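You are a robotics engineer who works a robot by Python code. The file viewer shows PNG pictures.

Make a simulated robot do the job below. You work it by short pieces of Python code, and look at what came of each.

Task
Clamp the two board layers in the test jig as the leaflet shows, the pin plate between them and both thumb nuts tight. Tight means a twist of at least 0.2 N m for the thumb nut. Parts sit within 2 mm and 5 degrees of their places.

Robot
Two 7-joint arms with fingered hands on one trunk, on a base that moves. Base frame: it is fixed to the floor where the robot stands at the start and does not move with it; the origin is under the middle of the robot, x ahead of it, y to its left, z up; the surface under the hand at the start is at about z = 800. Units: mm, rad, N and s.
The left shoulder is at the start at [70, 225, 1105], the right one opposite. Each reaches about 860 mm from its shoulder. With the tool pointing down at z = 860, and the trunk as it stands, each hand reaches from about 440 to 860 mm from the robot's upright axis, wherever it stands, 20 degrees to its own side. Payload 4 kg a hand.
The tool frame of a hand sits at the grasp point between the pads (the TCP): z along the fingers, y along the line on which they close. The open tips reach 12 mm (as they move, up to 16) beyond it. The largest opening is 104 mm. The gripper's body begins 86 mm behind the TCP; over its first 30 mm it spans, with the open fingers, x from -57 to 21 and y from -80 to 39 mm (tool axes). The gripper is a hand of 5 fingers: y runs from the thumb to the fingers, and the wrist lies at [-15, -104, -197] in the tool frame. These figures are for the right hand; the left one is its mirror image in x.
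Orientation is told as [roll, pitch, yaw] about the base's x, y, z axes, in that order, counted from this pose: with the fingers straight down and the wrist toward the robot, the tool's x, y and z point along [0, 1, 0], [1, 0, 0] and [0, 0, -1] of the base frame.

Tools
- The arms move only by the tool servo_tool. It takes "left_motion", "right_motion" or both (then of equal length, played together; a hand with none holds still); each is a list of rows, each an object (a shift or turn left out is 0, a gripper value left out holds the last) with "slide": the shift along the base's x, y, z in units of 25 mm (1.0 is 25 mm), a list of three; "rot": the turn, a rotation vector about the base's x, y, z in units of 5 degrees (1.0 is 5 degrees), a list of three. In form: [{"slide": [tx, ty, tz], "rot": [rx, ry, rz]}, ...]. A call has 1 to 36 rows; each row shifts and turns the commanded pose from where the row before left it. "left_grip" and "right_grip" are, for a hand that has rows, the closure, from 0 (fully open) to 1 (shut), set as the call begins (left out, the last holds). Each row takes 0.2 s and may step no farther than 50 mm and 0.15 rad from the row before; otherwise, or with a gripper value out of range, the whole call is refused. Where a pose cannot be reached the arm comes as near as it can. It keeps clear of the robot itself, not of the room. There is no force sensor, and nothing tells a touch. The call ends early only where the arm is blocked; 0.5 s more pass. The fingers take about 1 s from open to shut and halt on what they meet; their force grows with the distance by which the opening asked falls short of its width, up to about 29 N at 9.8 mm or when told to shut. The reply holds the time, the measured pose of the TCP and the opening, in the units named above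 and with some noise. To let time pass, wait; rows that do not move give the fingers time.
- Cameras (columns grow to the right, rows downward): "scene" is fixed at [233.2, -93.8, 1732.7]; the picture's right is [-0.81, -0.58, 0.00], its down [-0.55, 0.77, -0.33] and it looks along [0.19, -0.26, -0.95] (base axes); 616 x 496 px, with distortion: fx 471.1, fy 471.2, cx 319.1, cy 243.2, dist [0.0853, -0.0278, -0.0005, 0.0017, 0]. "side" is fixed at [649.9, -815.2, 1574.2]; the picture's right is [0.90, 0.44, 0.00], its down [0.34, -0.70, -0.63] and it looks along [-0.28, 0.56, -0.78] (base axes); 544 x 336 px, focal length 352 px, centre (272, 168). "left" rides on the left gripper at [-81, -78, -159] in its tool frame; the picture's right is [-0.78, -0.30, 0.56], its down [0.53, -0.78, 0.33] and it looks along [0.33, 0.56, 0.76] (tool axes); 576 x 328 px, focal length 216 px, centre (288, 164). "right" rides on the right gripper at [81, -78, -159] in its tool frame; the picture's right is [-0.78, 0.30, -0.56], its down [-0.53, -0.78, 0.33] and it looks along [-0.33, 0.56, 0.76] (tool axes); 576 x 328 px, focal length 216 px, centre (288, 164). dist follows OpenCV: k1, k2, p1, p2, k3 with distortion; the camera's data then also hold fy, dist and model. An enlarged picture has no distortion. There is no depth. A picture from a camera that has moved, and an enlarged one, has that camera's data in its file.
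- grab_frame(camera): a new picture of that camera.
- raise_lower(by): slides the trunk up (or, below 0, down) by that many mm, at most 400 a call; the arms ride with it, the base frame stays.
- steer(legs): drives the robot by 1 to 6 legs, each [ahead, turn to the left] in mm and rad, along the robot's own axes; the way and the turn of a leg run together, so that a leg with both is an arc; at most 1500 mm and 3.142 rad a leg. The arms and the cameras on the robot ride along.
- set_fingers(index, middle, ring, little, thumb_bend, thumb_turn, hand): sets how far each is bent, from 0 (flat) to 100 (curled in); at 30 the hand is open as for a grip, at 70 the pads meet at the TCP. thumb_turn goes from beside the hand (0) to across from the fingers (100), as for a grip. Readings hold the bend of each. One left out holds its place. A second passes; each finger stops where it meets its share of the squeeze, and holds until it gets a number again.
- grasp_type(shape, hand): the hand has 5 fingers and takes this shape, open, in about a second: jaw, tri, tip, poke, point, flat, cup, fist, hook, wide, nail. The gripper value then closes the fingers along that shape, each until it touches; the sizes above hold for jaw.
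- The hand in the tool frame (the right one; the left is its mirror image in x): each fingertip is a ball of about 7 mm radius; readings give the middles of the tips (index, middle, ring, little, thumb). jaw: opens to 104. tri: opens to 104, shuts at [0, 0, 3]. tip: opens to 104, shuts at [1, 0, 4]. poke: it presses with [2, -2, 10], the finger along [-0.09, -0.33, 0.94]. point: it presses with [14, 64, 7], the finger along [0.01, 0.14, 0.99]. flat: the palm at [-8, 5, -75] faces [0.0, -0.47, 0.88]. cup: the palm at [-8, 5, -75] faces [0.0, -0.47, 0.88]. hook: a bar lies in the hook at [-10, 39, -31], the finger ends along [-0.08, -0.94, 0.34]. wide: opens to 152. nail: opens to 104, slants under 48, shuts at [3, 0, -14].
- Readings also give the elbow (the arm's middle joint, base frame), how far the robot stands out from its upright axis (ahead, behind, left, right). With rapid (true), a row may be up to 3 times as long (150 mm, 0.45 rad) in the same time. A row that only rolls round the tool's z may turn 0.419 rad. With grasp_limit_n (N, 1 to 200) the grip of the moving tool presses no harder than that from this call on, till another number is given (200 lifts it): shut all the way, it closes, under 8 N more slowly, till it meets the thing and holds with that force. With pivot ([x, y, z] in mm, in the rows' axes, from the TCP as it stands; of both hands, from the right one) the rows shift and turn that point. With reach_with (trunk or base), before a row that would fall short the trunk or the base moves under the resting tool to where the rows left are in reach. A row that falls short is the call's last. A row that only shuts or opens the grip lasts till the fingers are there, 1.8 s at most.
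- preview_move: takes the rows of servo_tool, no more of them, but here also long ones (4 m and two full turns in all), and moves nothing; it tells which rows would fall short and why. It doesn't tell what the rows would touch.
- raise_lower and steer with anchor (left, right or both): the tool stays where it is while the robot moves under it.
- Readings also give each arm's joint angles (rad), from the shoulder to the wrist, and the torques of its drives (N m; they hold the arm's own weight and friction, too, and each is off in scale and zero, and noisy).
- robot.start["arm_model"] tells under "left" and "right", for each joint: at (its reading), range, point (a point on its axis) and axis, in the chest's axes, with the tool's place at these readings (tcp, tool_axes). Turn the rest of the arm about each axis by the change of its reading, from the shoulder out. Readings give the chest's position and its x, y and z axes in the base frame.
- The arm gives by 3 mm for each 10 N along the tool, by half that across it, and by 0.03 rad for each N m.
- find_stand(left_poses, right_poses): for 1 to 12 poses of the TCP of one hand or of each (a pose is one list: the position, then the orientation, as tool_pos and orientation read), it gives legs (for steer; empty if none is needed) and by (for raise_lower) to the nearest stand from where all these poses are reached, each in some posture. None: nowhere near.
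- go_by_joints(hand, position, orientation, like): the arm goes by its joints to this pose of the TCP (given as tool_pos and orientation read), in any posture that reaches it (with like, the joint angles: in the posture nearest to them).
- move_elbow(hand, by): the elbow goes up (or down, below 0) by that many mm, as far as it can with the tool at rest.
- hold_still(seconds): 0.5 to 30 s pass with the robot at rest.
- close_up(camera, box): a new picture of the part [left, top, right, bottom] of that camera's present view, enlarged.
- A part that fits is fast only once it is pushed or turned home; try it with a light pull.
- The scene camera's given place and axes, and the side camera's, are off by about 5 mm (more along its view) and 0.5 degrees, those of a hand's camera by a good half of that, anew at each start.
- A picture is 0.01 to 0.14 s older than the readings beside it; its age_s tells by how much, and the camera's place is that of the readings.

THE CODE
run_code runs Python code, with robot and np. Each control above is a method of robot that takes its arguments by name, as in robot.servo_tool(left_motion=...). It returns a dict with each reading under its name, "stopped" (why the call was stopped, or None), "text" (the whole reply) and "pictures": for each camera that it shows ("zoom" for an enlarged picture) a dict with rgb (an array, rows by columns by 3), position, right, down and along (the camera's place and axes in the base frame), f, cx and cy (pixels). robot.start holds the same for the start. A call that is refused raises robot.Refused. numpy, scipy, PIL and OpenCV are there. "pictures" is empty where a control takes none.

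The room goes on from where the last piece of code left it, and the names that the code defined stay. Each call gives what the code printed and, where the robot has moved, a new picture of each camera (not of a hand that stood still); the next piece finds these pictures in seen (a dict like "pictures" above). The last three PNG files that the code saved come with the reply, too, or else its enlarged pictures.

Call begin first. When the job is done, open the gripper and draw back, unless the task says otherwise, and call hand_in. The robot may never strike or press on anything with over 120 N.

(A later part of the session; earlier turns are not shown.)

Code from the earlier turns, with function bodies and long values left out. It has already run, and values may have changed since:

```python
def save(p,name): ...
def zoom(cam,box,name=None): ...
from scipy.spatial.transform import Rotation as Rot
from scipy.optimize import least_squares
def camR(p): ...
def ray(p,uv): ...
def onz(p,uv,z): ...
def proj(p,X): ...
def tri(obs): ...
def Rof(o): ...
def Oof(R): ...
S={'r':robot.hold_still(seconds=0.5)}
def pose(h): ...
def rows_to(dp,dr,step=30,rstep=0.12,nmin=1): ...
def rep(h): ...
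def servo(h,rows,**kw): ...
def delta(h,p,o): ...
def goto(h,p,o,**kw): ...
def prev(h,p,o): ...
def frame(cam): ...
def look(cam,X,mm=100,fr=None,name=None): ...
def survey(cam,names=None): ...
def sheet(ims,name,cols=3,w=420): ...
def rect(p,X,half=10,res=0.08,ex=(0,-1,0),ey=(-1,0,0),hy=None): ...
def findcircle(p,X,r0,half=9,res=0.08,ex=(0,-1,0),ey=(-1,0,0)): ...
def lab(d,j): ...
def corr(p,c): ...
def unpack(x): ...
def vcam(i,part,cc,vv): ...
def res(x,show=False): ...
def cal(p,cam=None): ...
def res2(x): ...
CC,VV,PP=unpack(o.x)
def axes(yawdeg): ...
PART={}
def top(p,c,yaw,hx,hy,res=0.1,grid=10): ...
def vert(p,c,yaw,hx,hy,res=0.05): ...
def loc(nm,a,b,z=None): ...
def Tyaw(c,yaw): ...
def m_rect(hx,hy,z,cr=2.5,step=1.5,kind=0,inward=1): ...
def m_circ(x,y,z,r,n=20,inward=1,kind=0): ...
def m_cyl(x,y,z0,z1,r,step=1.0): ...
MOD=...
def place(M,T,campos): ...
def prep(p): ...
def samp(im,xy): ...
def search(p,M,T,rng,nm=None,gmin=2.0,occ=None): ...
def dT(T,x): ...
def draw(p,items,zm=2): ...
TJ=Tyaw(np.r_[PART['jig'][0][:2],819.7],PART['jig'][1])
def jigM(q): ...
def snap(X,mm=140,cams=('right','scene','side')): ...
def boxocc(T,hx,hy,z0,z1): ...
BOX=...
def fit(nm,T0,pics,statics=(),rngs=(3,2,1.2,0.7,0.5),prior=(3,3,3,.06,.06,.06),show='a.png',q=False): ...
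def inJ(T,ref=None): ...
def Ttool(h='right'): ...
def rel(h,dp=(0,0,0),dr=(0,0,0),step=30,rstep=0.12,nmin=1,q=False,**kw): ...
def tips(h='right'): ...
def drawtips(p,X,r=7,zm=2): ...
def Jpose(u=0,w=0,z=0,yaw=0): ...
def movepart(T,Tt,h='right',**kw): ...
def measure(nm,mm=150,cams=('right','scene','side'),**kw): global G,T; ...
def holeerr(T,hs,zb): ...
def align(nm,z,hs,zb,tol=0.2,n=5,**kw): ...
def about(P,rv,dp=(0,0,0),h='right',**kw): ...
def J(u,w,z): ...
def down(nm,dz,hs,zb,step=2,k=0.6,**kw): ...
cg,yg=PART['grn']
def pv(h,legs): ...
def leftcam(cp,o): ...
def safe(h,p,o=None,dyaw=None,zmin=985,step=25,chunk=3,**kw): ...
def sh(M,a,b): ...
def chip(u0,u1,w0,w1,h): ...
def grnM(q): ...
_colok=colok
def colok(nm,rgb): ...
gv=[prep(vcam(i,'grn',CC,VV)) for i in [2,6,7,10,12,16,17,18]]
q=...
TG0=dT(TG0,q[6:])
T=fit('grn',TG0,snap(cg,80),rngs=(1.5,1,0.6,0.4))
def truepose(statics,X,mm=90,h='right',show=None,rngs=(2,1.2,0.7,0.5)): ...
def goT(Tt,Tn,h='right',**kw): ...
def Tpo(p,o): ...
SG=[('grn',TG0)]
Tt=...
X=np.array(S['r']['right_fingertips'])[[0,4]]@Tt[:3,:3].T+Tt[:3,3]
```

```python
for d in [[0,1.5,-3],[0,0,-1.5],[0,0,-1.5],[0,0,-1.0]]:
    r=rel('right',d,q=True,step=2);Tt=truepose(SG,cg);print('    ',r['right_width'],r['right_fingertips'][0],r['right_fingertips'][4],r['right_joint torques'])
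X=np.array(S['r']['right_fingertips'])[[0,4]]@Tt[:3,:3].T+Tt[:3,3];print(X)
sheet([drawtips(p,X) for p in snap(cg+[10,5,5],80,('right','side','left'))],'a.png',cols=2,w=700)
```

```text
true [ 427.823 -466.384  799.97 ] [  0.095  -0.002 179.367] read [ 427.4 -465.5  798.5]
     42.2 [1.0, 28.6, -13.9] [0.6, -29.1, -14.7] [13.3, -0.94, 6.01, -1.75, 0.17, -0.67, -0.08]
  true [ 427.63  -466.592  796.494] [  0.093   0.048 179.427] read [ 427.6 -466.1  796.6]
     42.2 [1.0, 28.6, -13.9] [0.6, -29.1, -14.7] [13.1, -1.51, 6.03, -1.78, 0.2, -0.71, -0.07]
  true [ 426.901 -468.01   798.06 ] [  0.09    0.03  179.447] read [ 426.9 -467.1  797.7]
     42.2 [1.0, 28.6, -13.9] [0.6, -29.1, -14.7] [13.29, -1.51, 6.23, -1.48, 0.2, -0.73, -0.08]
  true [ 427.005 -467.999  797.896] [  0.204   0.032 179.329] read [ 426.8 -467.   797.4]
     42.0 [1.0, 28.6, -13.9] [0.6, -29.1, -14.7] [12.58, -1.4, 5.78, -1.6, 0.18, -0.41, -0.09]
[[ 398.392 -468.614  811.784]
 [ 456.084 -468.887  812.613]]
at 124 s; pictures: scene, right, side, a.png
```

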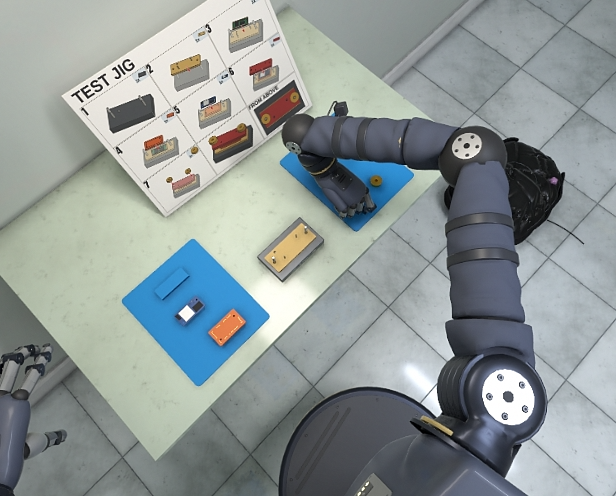

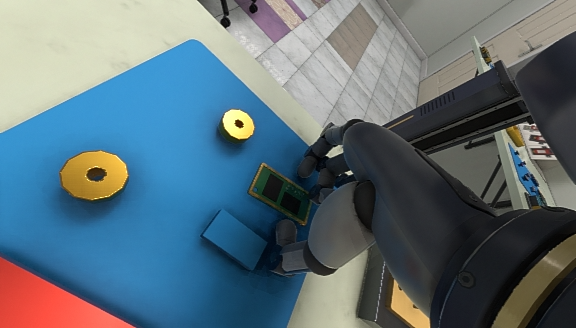

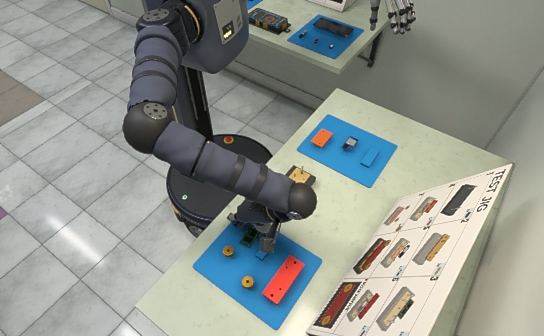

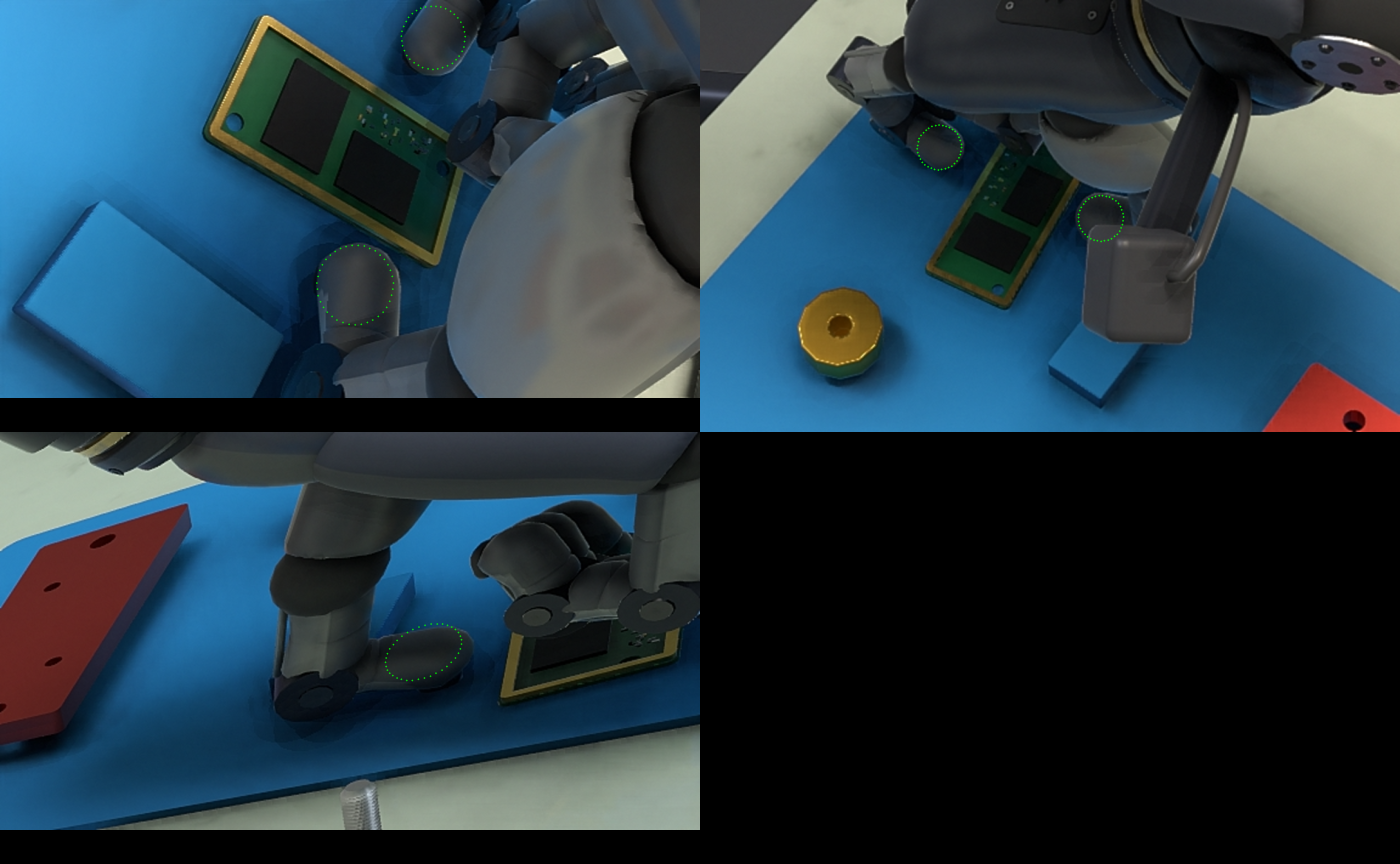

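```python
for d in [[0,0,-1.2],[0,0,-1.0]]:
    r=rel('right',d,q=True,step=2,nmin=3);Tt=truepose(SG,cg);print('    ',r['right_width'],r['right_fingertips'][0],r['right_fingertips'][4],r['right_joint torques'],r['chest position'])
X=np.array(S['r']['right_fingertips'])[[0,4]]@Tt[:3,:3].T+Tt[:3,3];print(X)
sheet([drawtips(p,X) for p in snap(cg+[10,5,5],60,('right','left'))],'a.png',cols=2,w=700)
```

```text
true [ 427.115 -468.138  797.985] [  0.216  -0.085 179.327] read [ 427.1 -467.2  797.7]
     42.1 [1.0, 28.6, -13.9] [1.3, -29.4, -15.2] [12.44, -1.16, 5.4, -2.13, -0.03, -0.32, -0.05] [-0.7, 1.3, 1103.2]
  true [ 426.358 -467.569  798.075] [  0.278  -0.247 179.396] read [ 426.4 -467.3  797.7]
     41.0 [1.0, 28.6, -13.9] [1.3, -29.4, -15.2] [12.23, -1.08, 5.69, -1.9, -0.12, -0.04, -0.13] [-0.9, 1.4, 1103.2]
[[ 397.808 -468.197  812.103]
 [ 455.812 -469.105  813.159]]
at 126 s; pictures: scene, side, a.png
```

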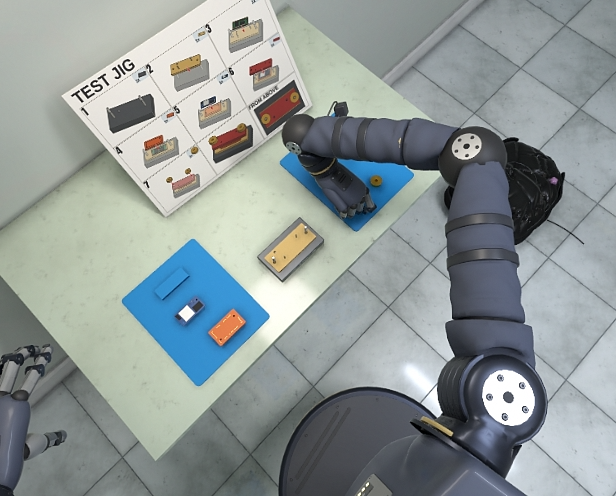

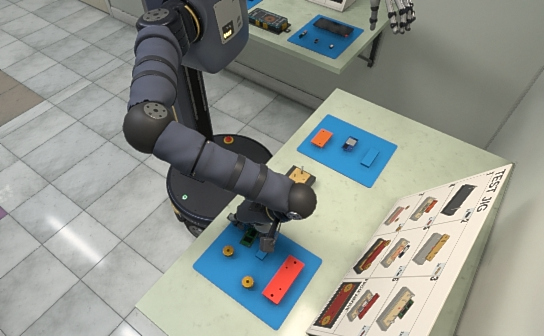

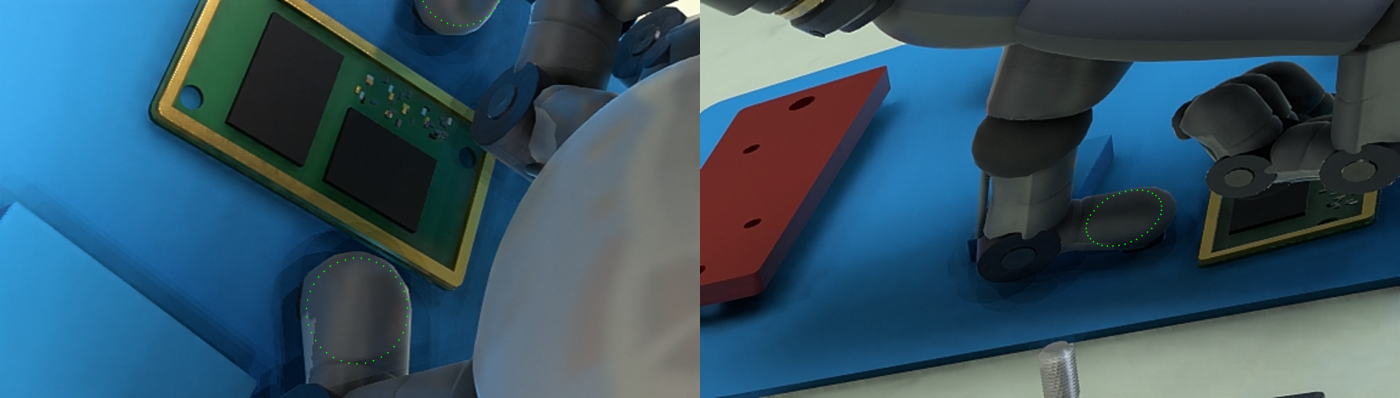

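```python
r=rel('right',right_grip=1.0,grasp_limit_n=5);print(r['right_fingertips'],r['right_joint torques'])
T=fit('grn',TG0,snap(cg+[0,5,5],70,('right','side','left')));print(inJ(T,TG0))
sheet(snap(cg+[0,5,5],60,('right','left')),'b.png',cols=2,w=700)
```

```text
right [426.2, -466.2, 797.2] [  0.23  -0.11 179.45] w 25.8 q [1.688, 1.045, -2.115, 1.339, 1.894, -1.787, -2.904] stop None t 126.7
   meas-cmd [-1.919  0.932  4.915] [-0.195  0.031  0.3  ]
[[2.8, 18.7, -13.2], [-8.3, -3.3, -46.4], [-25.2, -6.9, -55.2], [-36.1, -7.9, -62.1], [2.7, -21.6, -13.5]] [12.36, -0.63, 5.46, -1.3, -0.03, 0.14, -0.14]
 fit right:317/346(0.06) side:188/284(0.10) left:80/178(0.20)
 sd [0.19  0.281 0.631 0.157 0.212 0.098] cam shifts [('left', array([ 0.09,  0.75, -0.32])), ('right', array([ 1.42,  0.02, -0.01]))]
[ 0.444  0.769 -0.976 -0.326 -0.558  0.482]
at 127 s; pictures: scene, right, side, a.png, b.png
```

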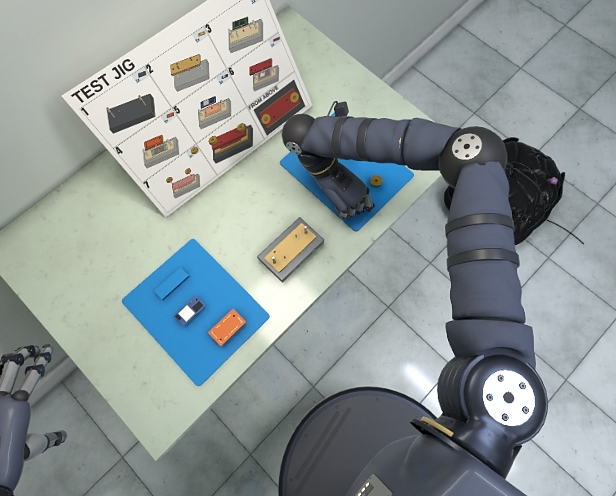

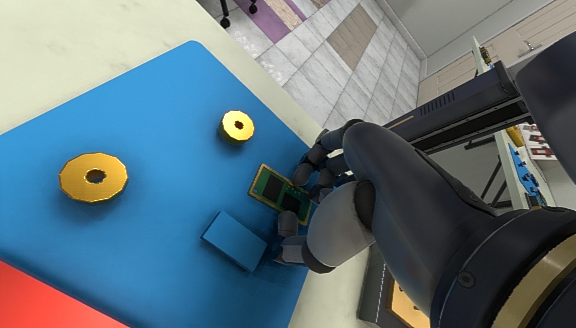

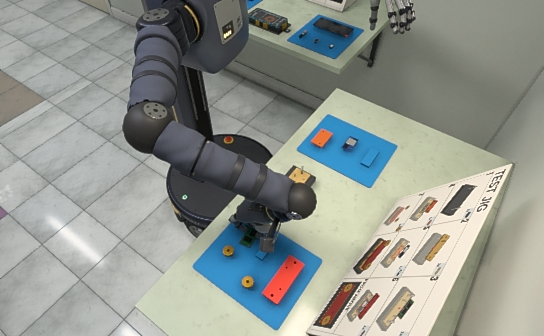

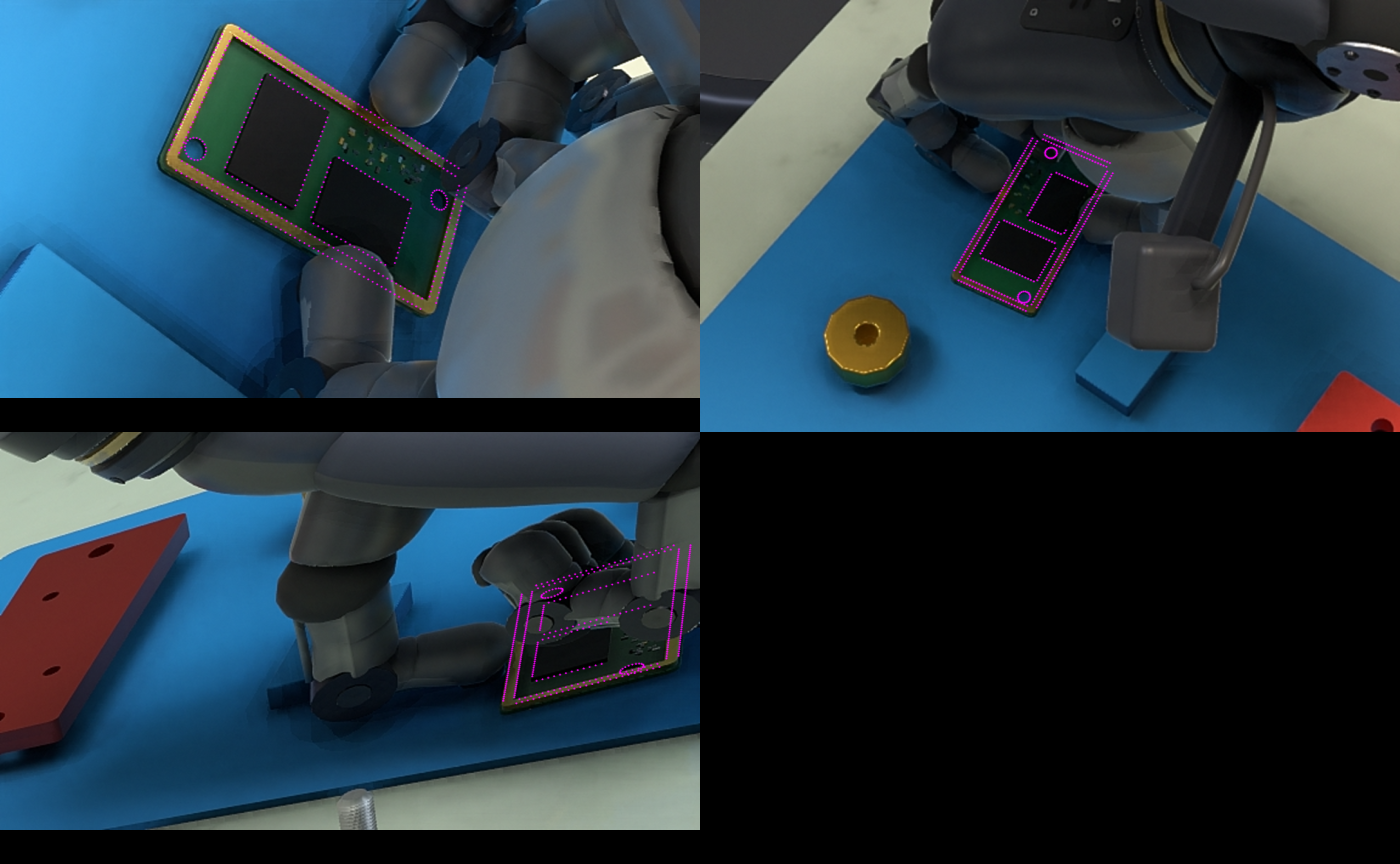

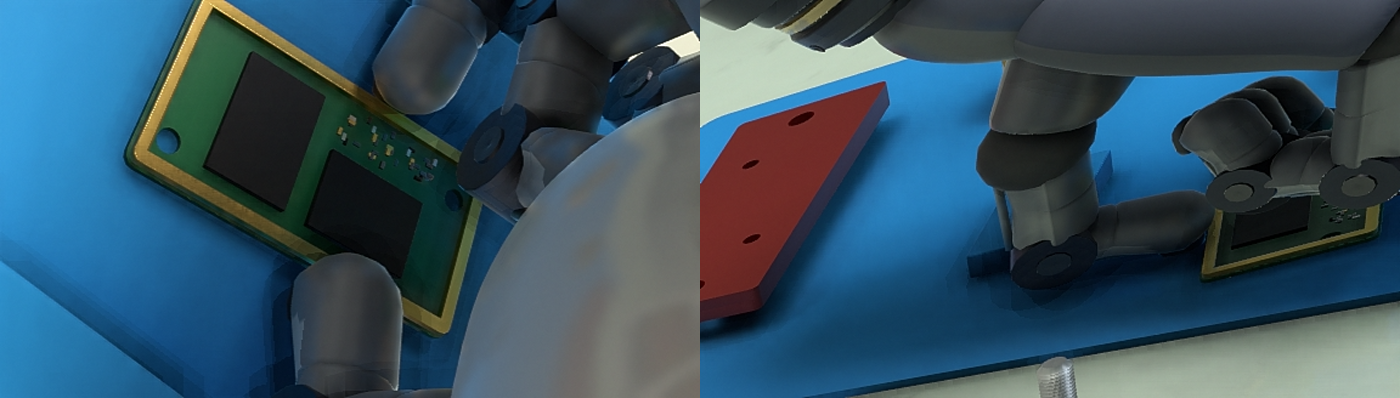

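```python
G=np.linalg.inv(Ttool())@TG0
r=rel('right',[0,0,16],step=8);print(r['right_fingertips'])
T0=Ttool()@G
pics=snap(T0[:3,3],70,('right','side','left'))
T=fit('grn',T0,pics,prior=(3,3,3,.15,.15,.1));print(inJ(T,T0),inJ(T,TG0))
sheet(pics,'b.png',cols=2,w=700)
```

```text
right [427.0, -468.8, 810.1] [  0.11  -0.06 179.45] w 23.7 q [1.73, 1.052, -2.131, 1.356, 1.904, -1.805, -2.899] stop None t 127.6
   meas-cmd [-1.119 -1.668  1.815] [-0.081 -0.028  0.3  ]
[[1.9, 19.0, -12.6], [-8.7, -3.8, -54.3], [-24.9, -7.3, -62.1], [-35.3, -7.7, -67.3], [2.3, -20.4, -14.7]]
 fit right:338/364(0.04) side:203/298(0.09) left:101/198(0.14)
 sd [0.188 0.275 0.618 0.134 0.197 0.089] cam shifts [('left', array([-0.22, -0.11,  0.15])), ('right', array([-0.24,  0.57, -0.13]))]
[ 3.348  0.796 -0.798 -0.584 -3.929  0.01 ] [ 0.729 -0.001 12.087 -0.641 -4.043  0.011]
at 128 s; pictures: scene, right, side, a.png, b.png
```

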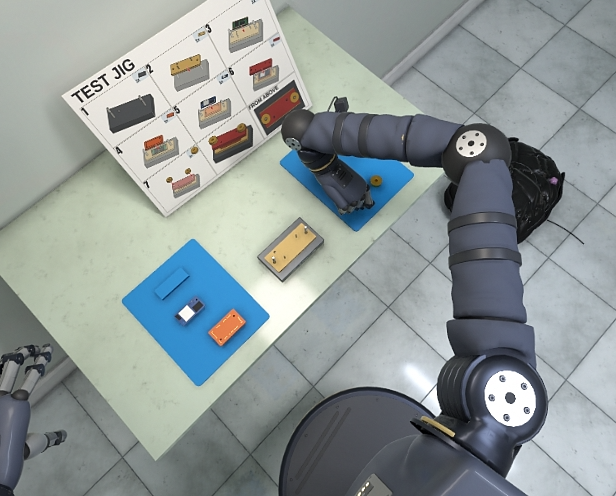

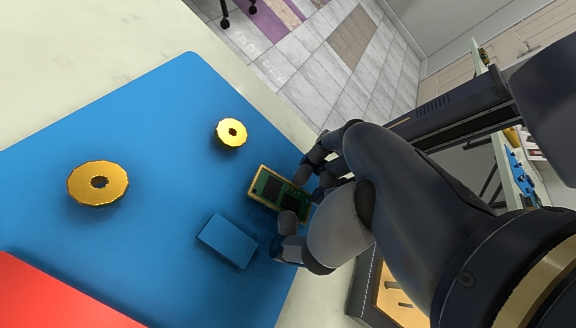

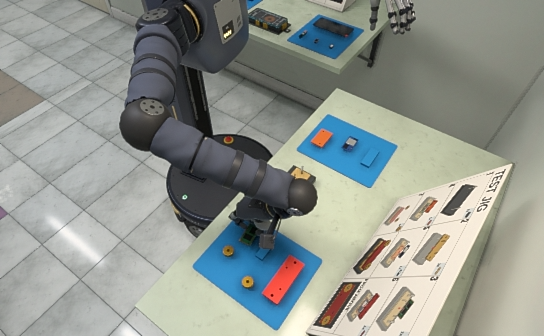

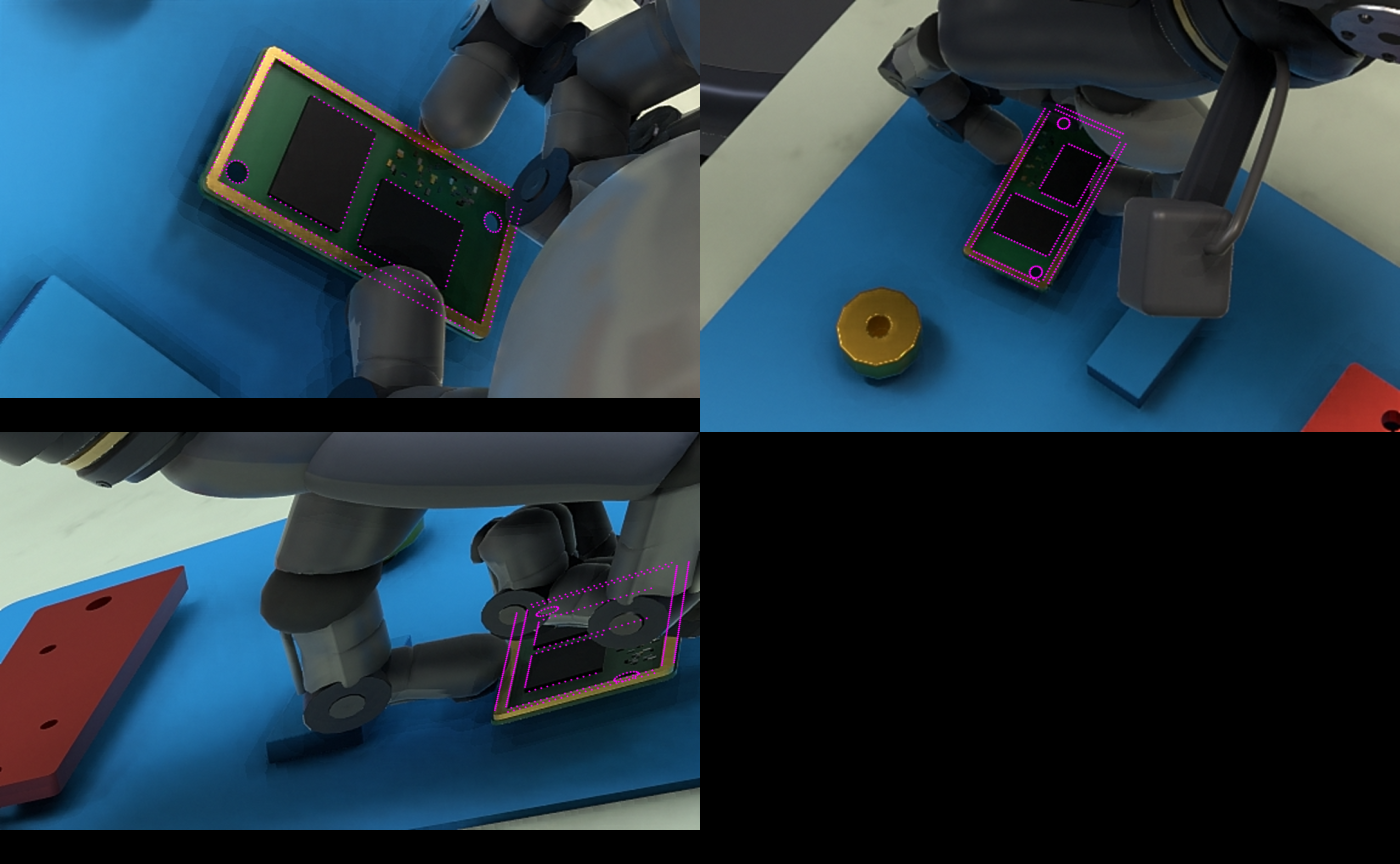

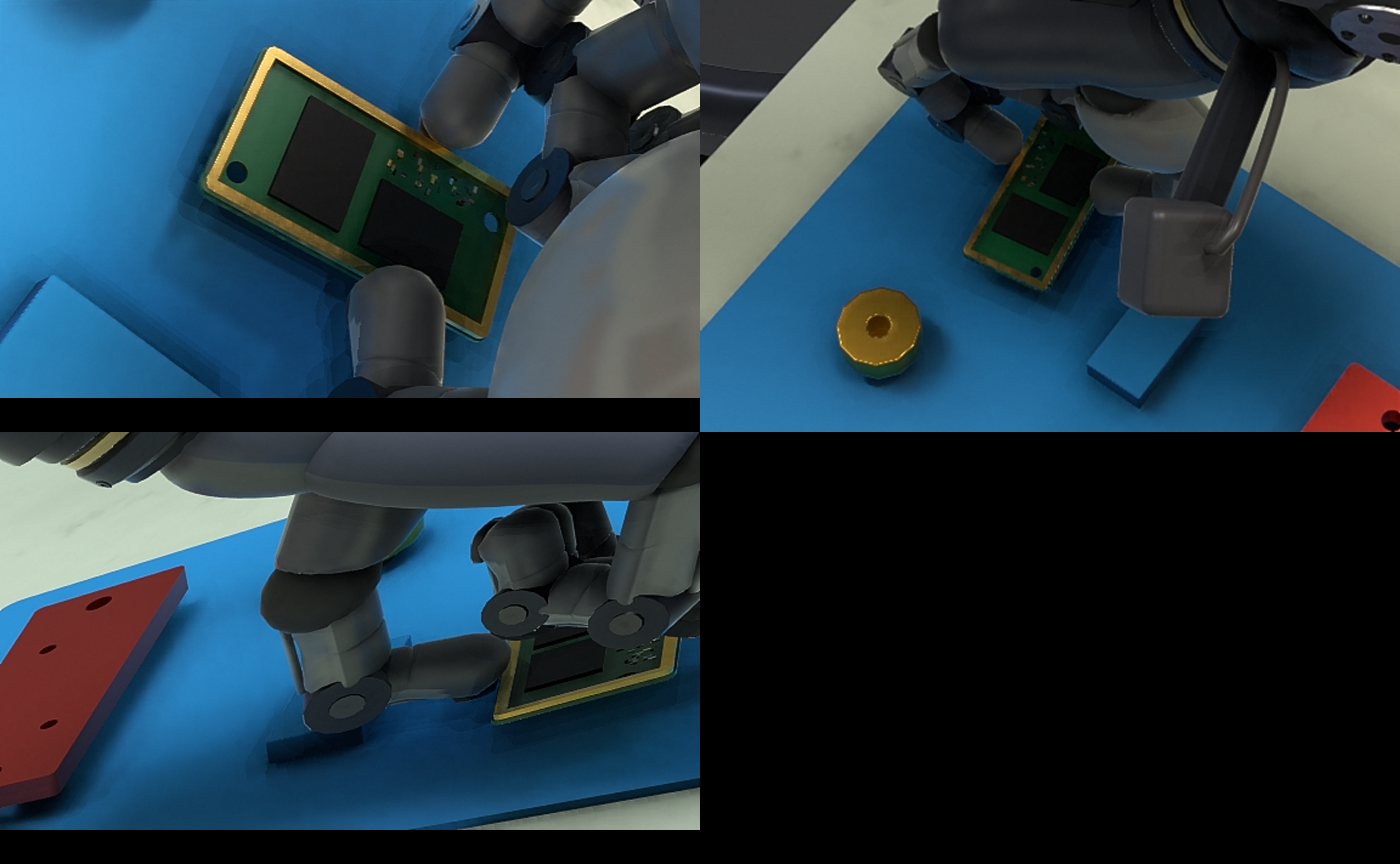

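```python
G=np.linalg.inv(Ttool())@T
def inhand(nm,cams=('right',),show=None,mm=70):
    global G,T
    T0=Ttool()@G
    T=fit(nm,T0,snap(T0[:3,3],mm,cams),prior=(3,3,3,.1,.1,.1),show=show,q=True)
    G=np.linalg.inv(Ttool())@T
    print('  G',G[:3,3],np.degrees(Rot.from_matrix(np.diag([-1,1,-1.])@G[:3,:3]).as_rotvec()),'w',S['r']['right_width'],S['r']['right_fingertips'][0],S['r']['right_fingertips'][4])
inhand('grn')
rel('right',[0,0,18],step=8);inhand('grn')
for k in range(3):
    ok=safe('right',[428,-468,830],dyaw=-63,chunk=6);inhand('grn',show='a.png')
    if not ok or S['r']['right_width']<18: break
```

```text
G [ 7.919 -0.857 -6.445] [-0.748 -3.846  0.239] w 23.7 [1.9, 19.0, -12.6] [2.3, -20.4, -14.7]
right [427.0, -466.6, 827.1] [  0.11   0.   179.34] w 23.7 q [1.763, 1.068, -2.115, 1.375, 1.902, -1.848, -2.885] stop None t 128.7
   meas-cmd [-1.119  0.532  0.815] [-0.082 -0.085  0.185]
  G [10.197 -0.057 -7.477] [-0.529 -4.423  0.258] w 23.7 [1.9, 19.0, -12.6] [2.3, -20.4, -14.7]
right [428.2, -468.8, 829.2] [  0.34  -0.06 116.43] w 23.7 q [1.744, 1.244, -2.065, 1.272, 2.29, -1.602, -2.119] stop None t 131.9
  elbows [[228, -514, 1123], [190, -533, 1112]]
  G [ 9.678 -1.144 -7.508] [-0.956 -5.317  0.398] w 23.7 [1.9, 19.0, -12.6] [2.3, -20.4, -14.7]
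right [428.0, -466.4, 832.5] [ 0.11 -0.17 53.46] w 23.7 q [1.735, 1.609, -1.969, 1.656, 2.14, -0.984, -1.127] stop None t 135.1
  elbows [[134, -549, 1111], [78, -555, 1097]]
  G [ 9.164 -0.727 -5.89 ] [-0.884 -6.155  1.319] w 23.7 [1.9, 19.0, -12.6] [2.3, -20.4, -14.7]
right [428.9, -469.1, 829.8] [ 0.34 -0.17 -9.74] w 23.7 q [1.662, 1.747, -1.901, 2.084, 1.023, -0.831, 0.721] stop None t 138.2
  elbows [[34, -551, 1090], [30, -553, 1092]]
  G [10.931 -0.964 -5.283] [-0.654 -6.716  1.611] w 23.7 [1.9, 19.0, -12.6] [2.3, -20.4, -14.7]
at 138 s; pictures: scene, right, side, a.png
```

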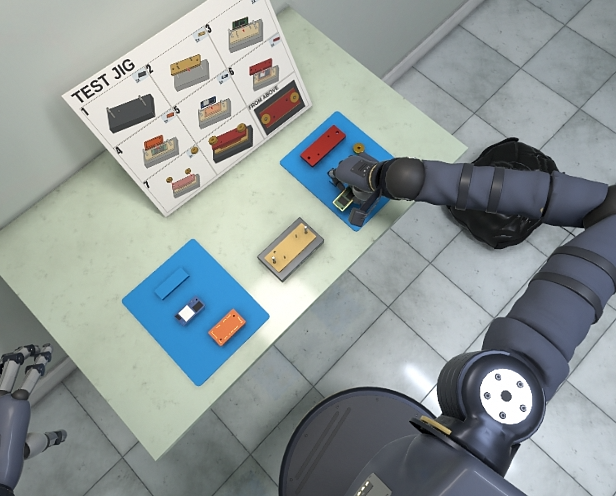

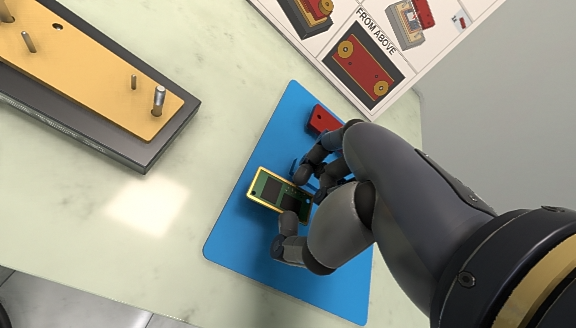

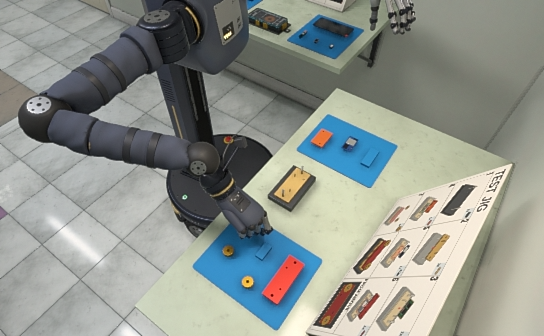

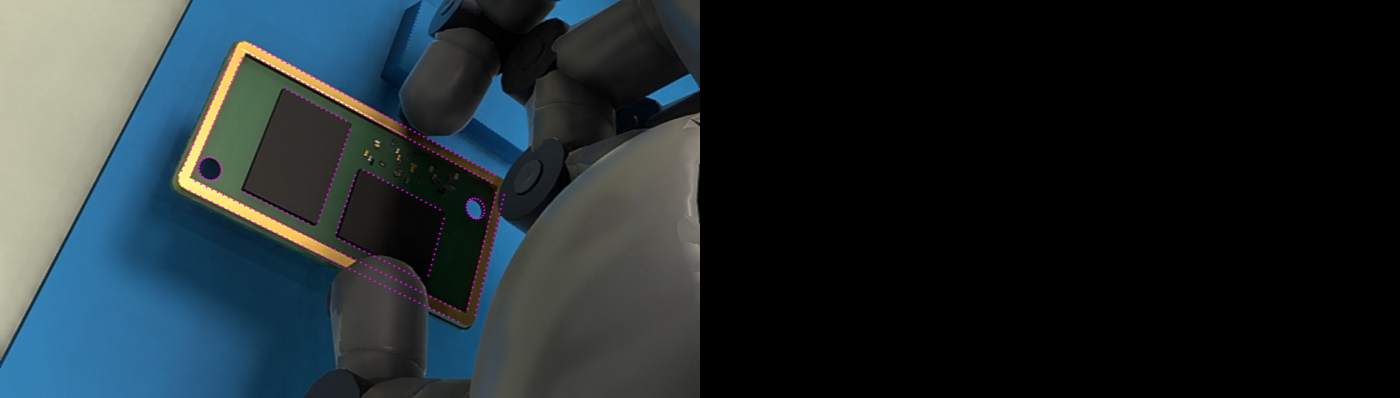

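```python
goto('right',[428,-468,808],[0,0,-9.5],step=8)
goto('right',[428,-468,801],[0,0,-9.5],step=3)
inhand('grn',('right','scene','side'),show='a.png');print(T[:3,3],inJ(T)[3:])
```

```text
right [428.0, -467.2, 807.0] [-0.11  0.29 -9.45] w 23.7 q [1.625, 1.724, -1.943, 2.073, 0.955, -0.782, 0.777] stop None t 139.1
   meas-cmd [-0.019  1.032  1.315] [0.226 0.166 0.155]
right [427.1, -467.7, 801.4] [ 0.   -0.29 -9.51] w 23.7 q [1.614, 1.721, -1.955, 2.066, 0.927, -0.754, 0.798] stop None t 140.1
   meas-cmd [-0.919  1.332  1.715] [ 0.178 -0.117  0.146]
  G [ 9.974 -1.793 -8.9  ] [-0.945 -5.411  1.466] w 23.7 [1.9, 19.0, -12.6] [2.3, -20.4, -14.7]
[ 426.936 -457.559  810.291] [-0.66  -5.415  1.415]
at 140 s; pictures: scene, right, side, a.png
```

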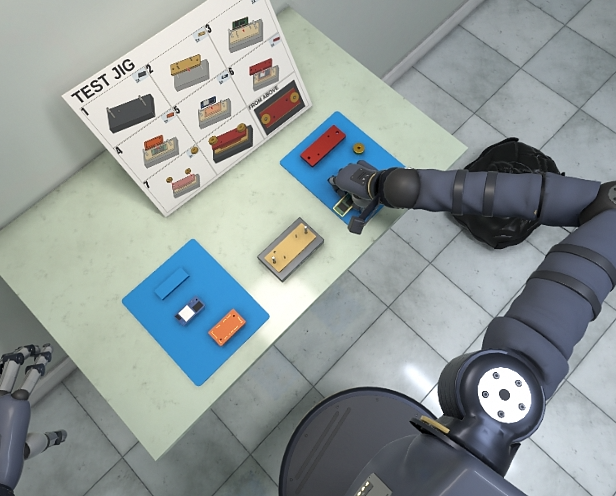

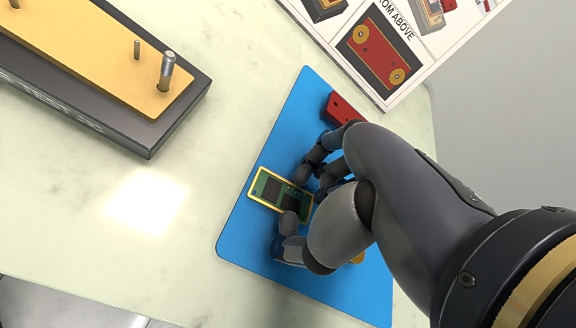

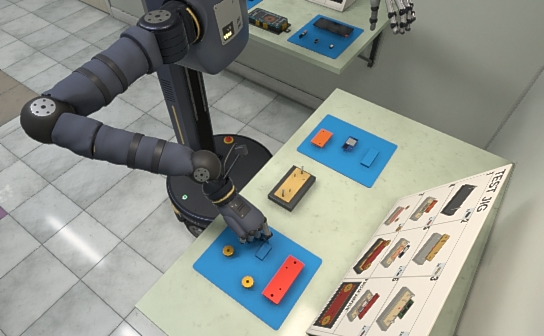

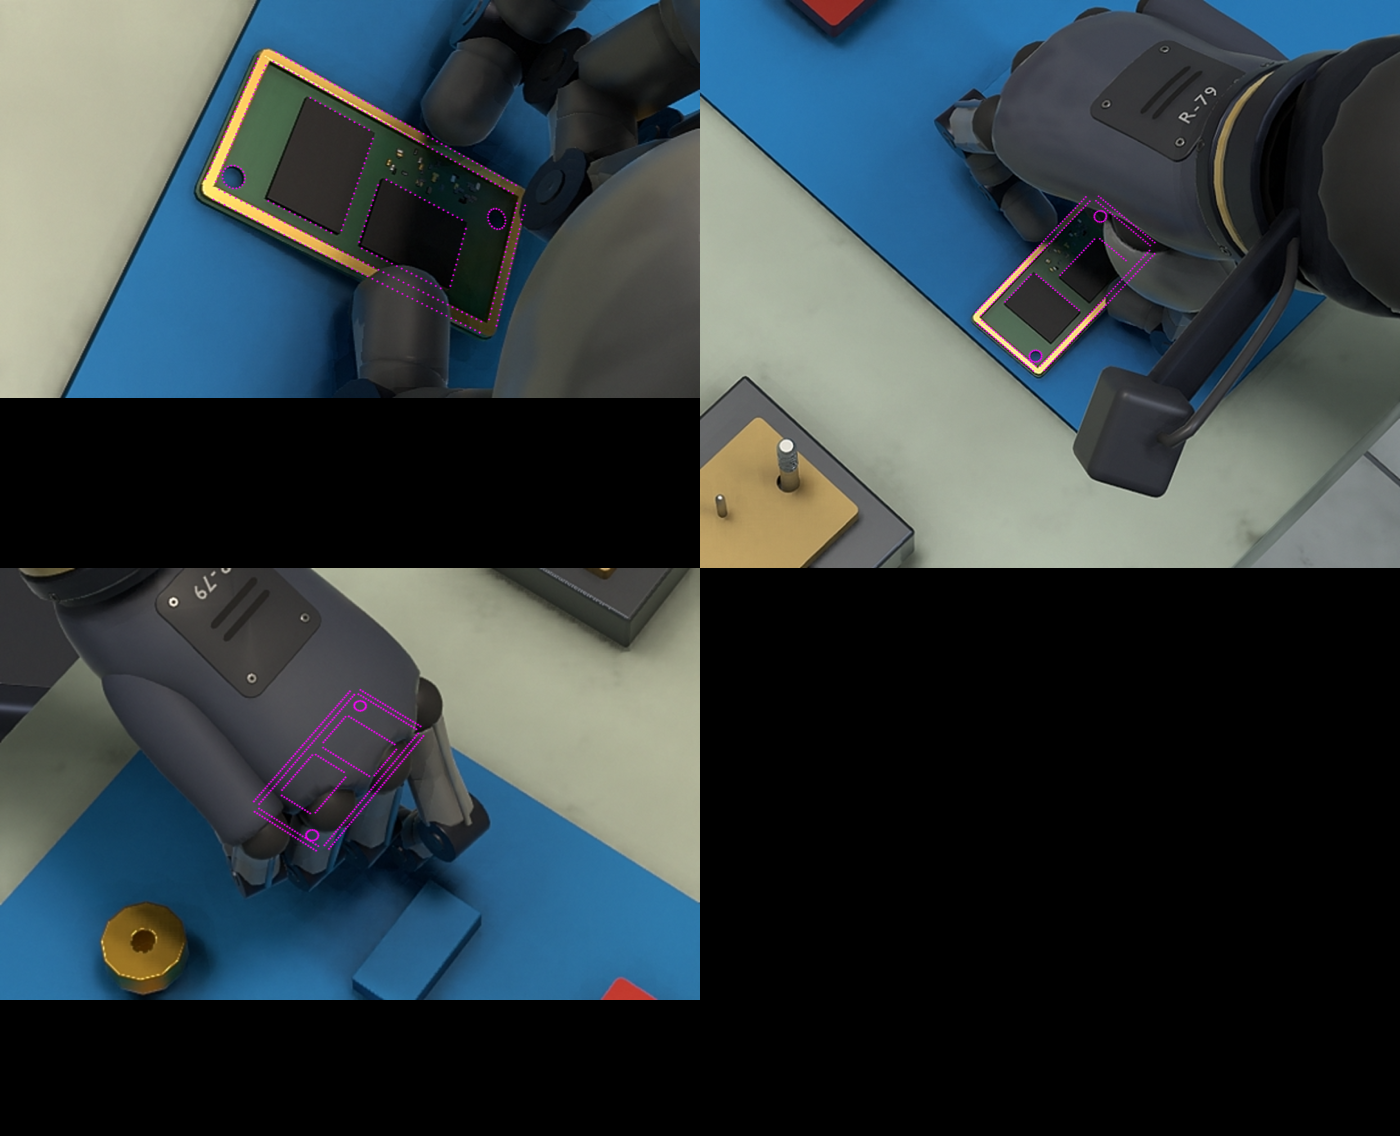

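```python
rel('right',TJ[:3,:3]@[0,-12,1],step=6,q=True)
rel('right',[0,0,-4.5],step=2)
rel('right',right_grip=0.6,nmin=3)
rel('right',[0,0,10],step=5)
T0=Tyaw([415.2,-455.6,804.2],-8.5)
T=fit('grn',T0,snap(T0[:3,3],70),rngs=(4,3,2,1.2,0.7,0.5),prior=(3,3,0.05,.002,.002,.1));print(T[:3,3],inJ(T)[3:])
```

```text
right [415.7, -466.1, 797.5] [ 0.   -0.17 -9.51] w 23.7 q [1.599, 1.752, -1.96, 2.098, 0.901, -0.747, 0.812] stop None t 141.8
   meas-cmd [-0.482  0.957  1.315] [ 0.197 -0.004  0.146]
right [415.7, -466.3, 797.6] [ 0.   -0.29 -9.51] w 42.6 q [1.599, 1.752, -1.96, 2.098, 0.901, -0.747, 0.812] stop None t 143.5
   meas-cmd [-0.482  0.757  1.415] [ 0.178 -0.117  0.146]
right [415.3, -466.3, 807.1] [ 0.   -0.29 -9.51] w 42.6 q [1.604, 1.763, -1.932, 2.107, 0.932, -0.77, 0.784] stop None t 144.3
   meas-cmd [-0.882  0.757  0.915] [ 0.178 -0.117  0.146]
 fit right:403/454(0.05) scene:336/355(0.03) side:3/24(0.37)
 sd [0.022 0.033 0.049 0.097 0.098 0.073] cam shifts [('right', array([-0.76,  0.25, -0.05]))]
[ 416.029 -456.588  804.196] [-0.088 -0.041  1.467]
at 144 s; pictures: scene, right, side, a.png
```

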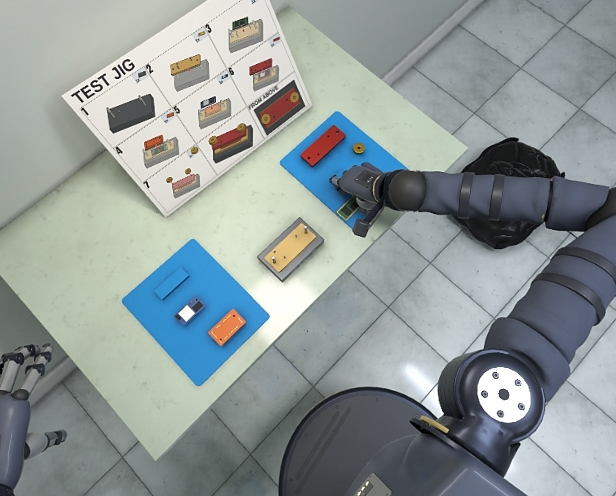

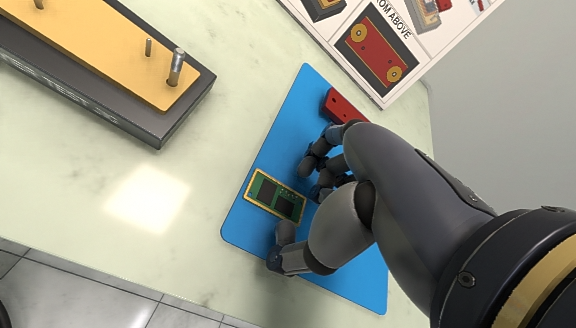

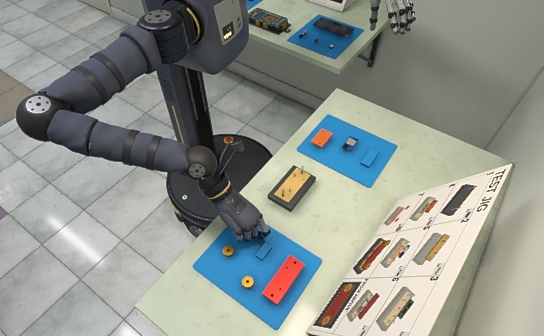

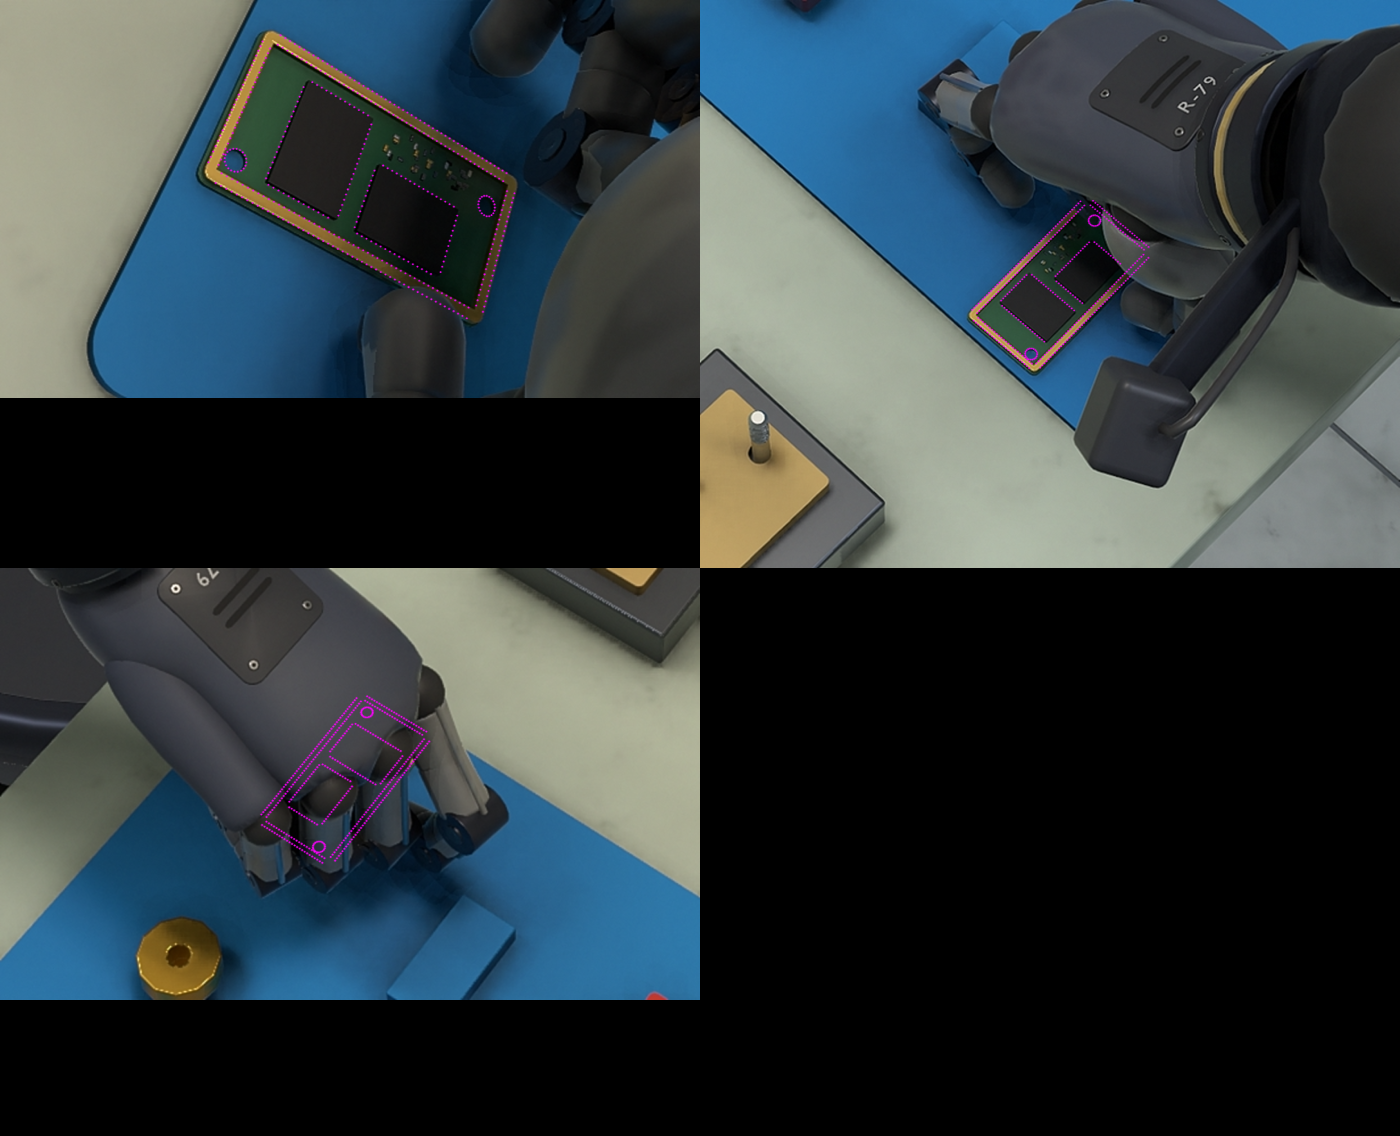

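```python
TG1=T.copy()
S['r']=robot.grasp_type(shape='fist',hand='left')
prev('left',[640,-50,930],[0,-35,-75])
safe('left',[640,0,1040],[0,-30,-65],zmin=1000,chunk=2) and safe('left',[640,-50,930],[0,-35,-75],zmin=1000,chunk=2,step=15)
print(frame('left')['position'])
```

```text
every row is in reach
left fingertips at the last pose, as now bent (base frame): [[627.0, -16.0, 972.0], [640.0, -12.0, 970.0], [654.0, -3.0, 972.0], [667.0, 1.0, 974.0], [622.0, -61.0, 956.0]]
left [640.4, -0.1, 1037.4] [  0.11 -29.97 -64.97] w 0.2 q [1.342, 0.515, -1.026, 1.429, 1.7, -0.852, -0.407] stop None t 148.8
  elbows [[311, 448, 1070], [334, 415, 1057], [359, 374, 1045]]
ELBOW LOW [[360, 362, 1028], [361, 351, 1011], [357, 336, 988]]
left [642.4, -38.0, 957.9] [ -0.17 -33.69 -72.71] w 0.2 q [1.166, 0.401, -0.981, 1.3, 1.827, -0.82, -0.759] stop None t 151.4
[ 518.8   85.4 1046.7]
at 151 s; pictures: scene, left, side
```

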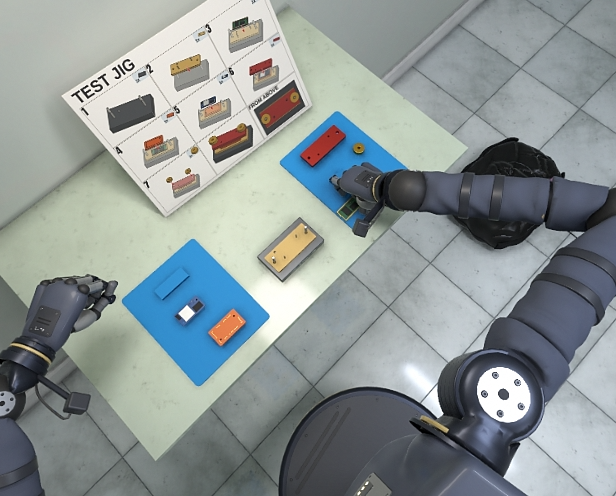

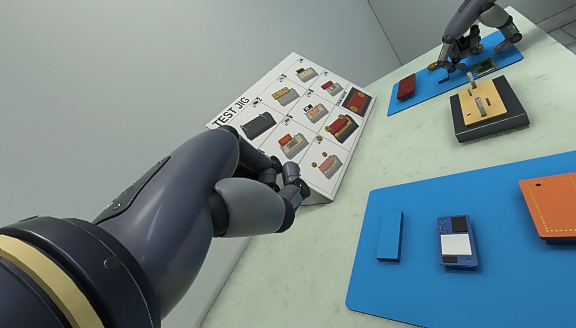

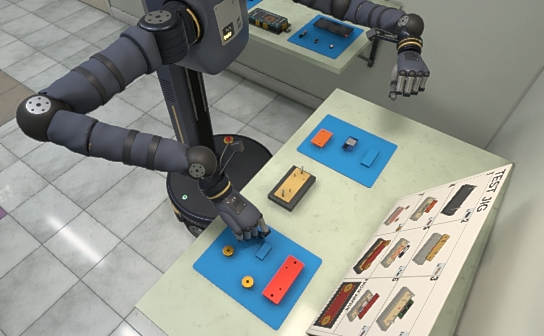

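```python
LEFTVIEW=([642,-38,958],[0,-33.7,-72.7])
SG=[('grn',TG1)];c1=TG1[:3,3];y1=PART['jig'][1]+inJ(TG1)[5]
p1=(TG1@[2.2,0.8,0,1])[:3]
Tt=truepose(SG,c1,70)
for z in [805,801]:
    goT(Tt,Tpo([p1[0],p1[1],z],[0,0,y1]),step=5,q=True,nmin=2);Tt=truepose(SG,c1,70)
print(p1,y1)
goT(Tt,Tpo([p1[0],p1[1],797.5],[0,0,y1]),step=2,q=True);Tt=truepose(SG,c1,70);print(S['r']['right_joint torques'])
rel('right',[0,0,-1.5],q=True,nmin=2);Tt=truepose(SG,c1,70);print(S['r']['right_joint torques'],S['r']['right_width'])
```

```text
true [ 415.119 -465.723  806.476] [ 0.029 -0.296 -9.562] read [ 415.8 -465.9  806.4]
  true [ 417.531 -460.21   806.625] [-0.029 -0.095 -7.856] read [ 416.8 -460.1  805.8]
  true [ 416.079 -458.33   801.458] [-0.133 -0.156 -7.909] read [ 415.1 -457.8  801.2]
[ 416.514 -458.878  804.196] -8.006228193138359
  true [ 417.143 -457.019  797.241] [ 0.265  0.136 -7.801] read [ 417.  -457.9  796.9]
[4.18, -0.12, 6.83, 0.41, -0.34, 0.52, -0.04]
  true [ 417.642 -456.974  797.082] [ 0.282  0.026 -7.812] read [ 417.4 -457.9  796.9]
[3.25, -0.1, 6.05, 0.61, -0.18, 0.26, -0.04] 41.9
at 154 s; pictures: scene, right, side, 590_zoom.png, 593_zoom.png, 596_zoom.png
```

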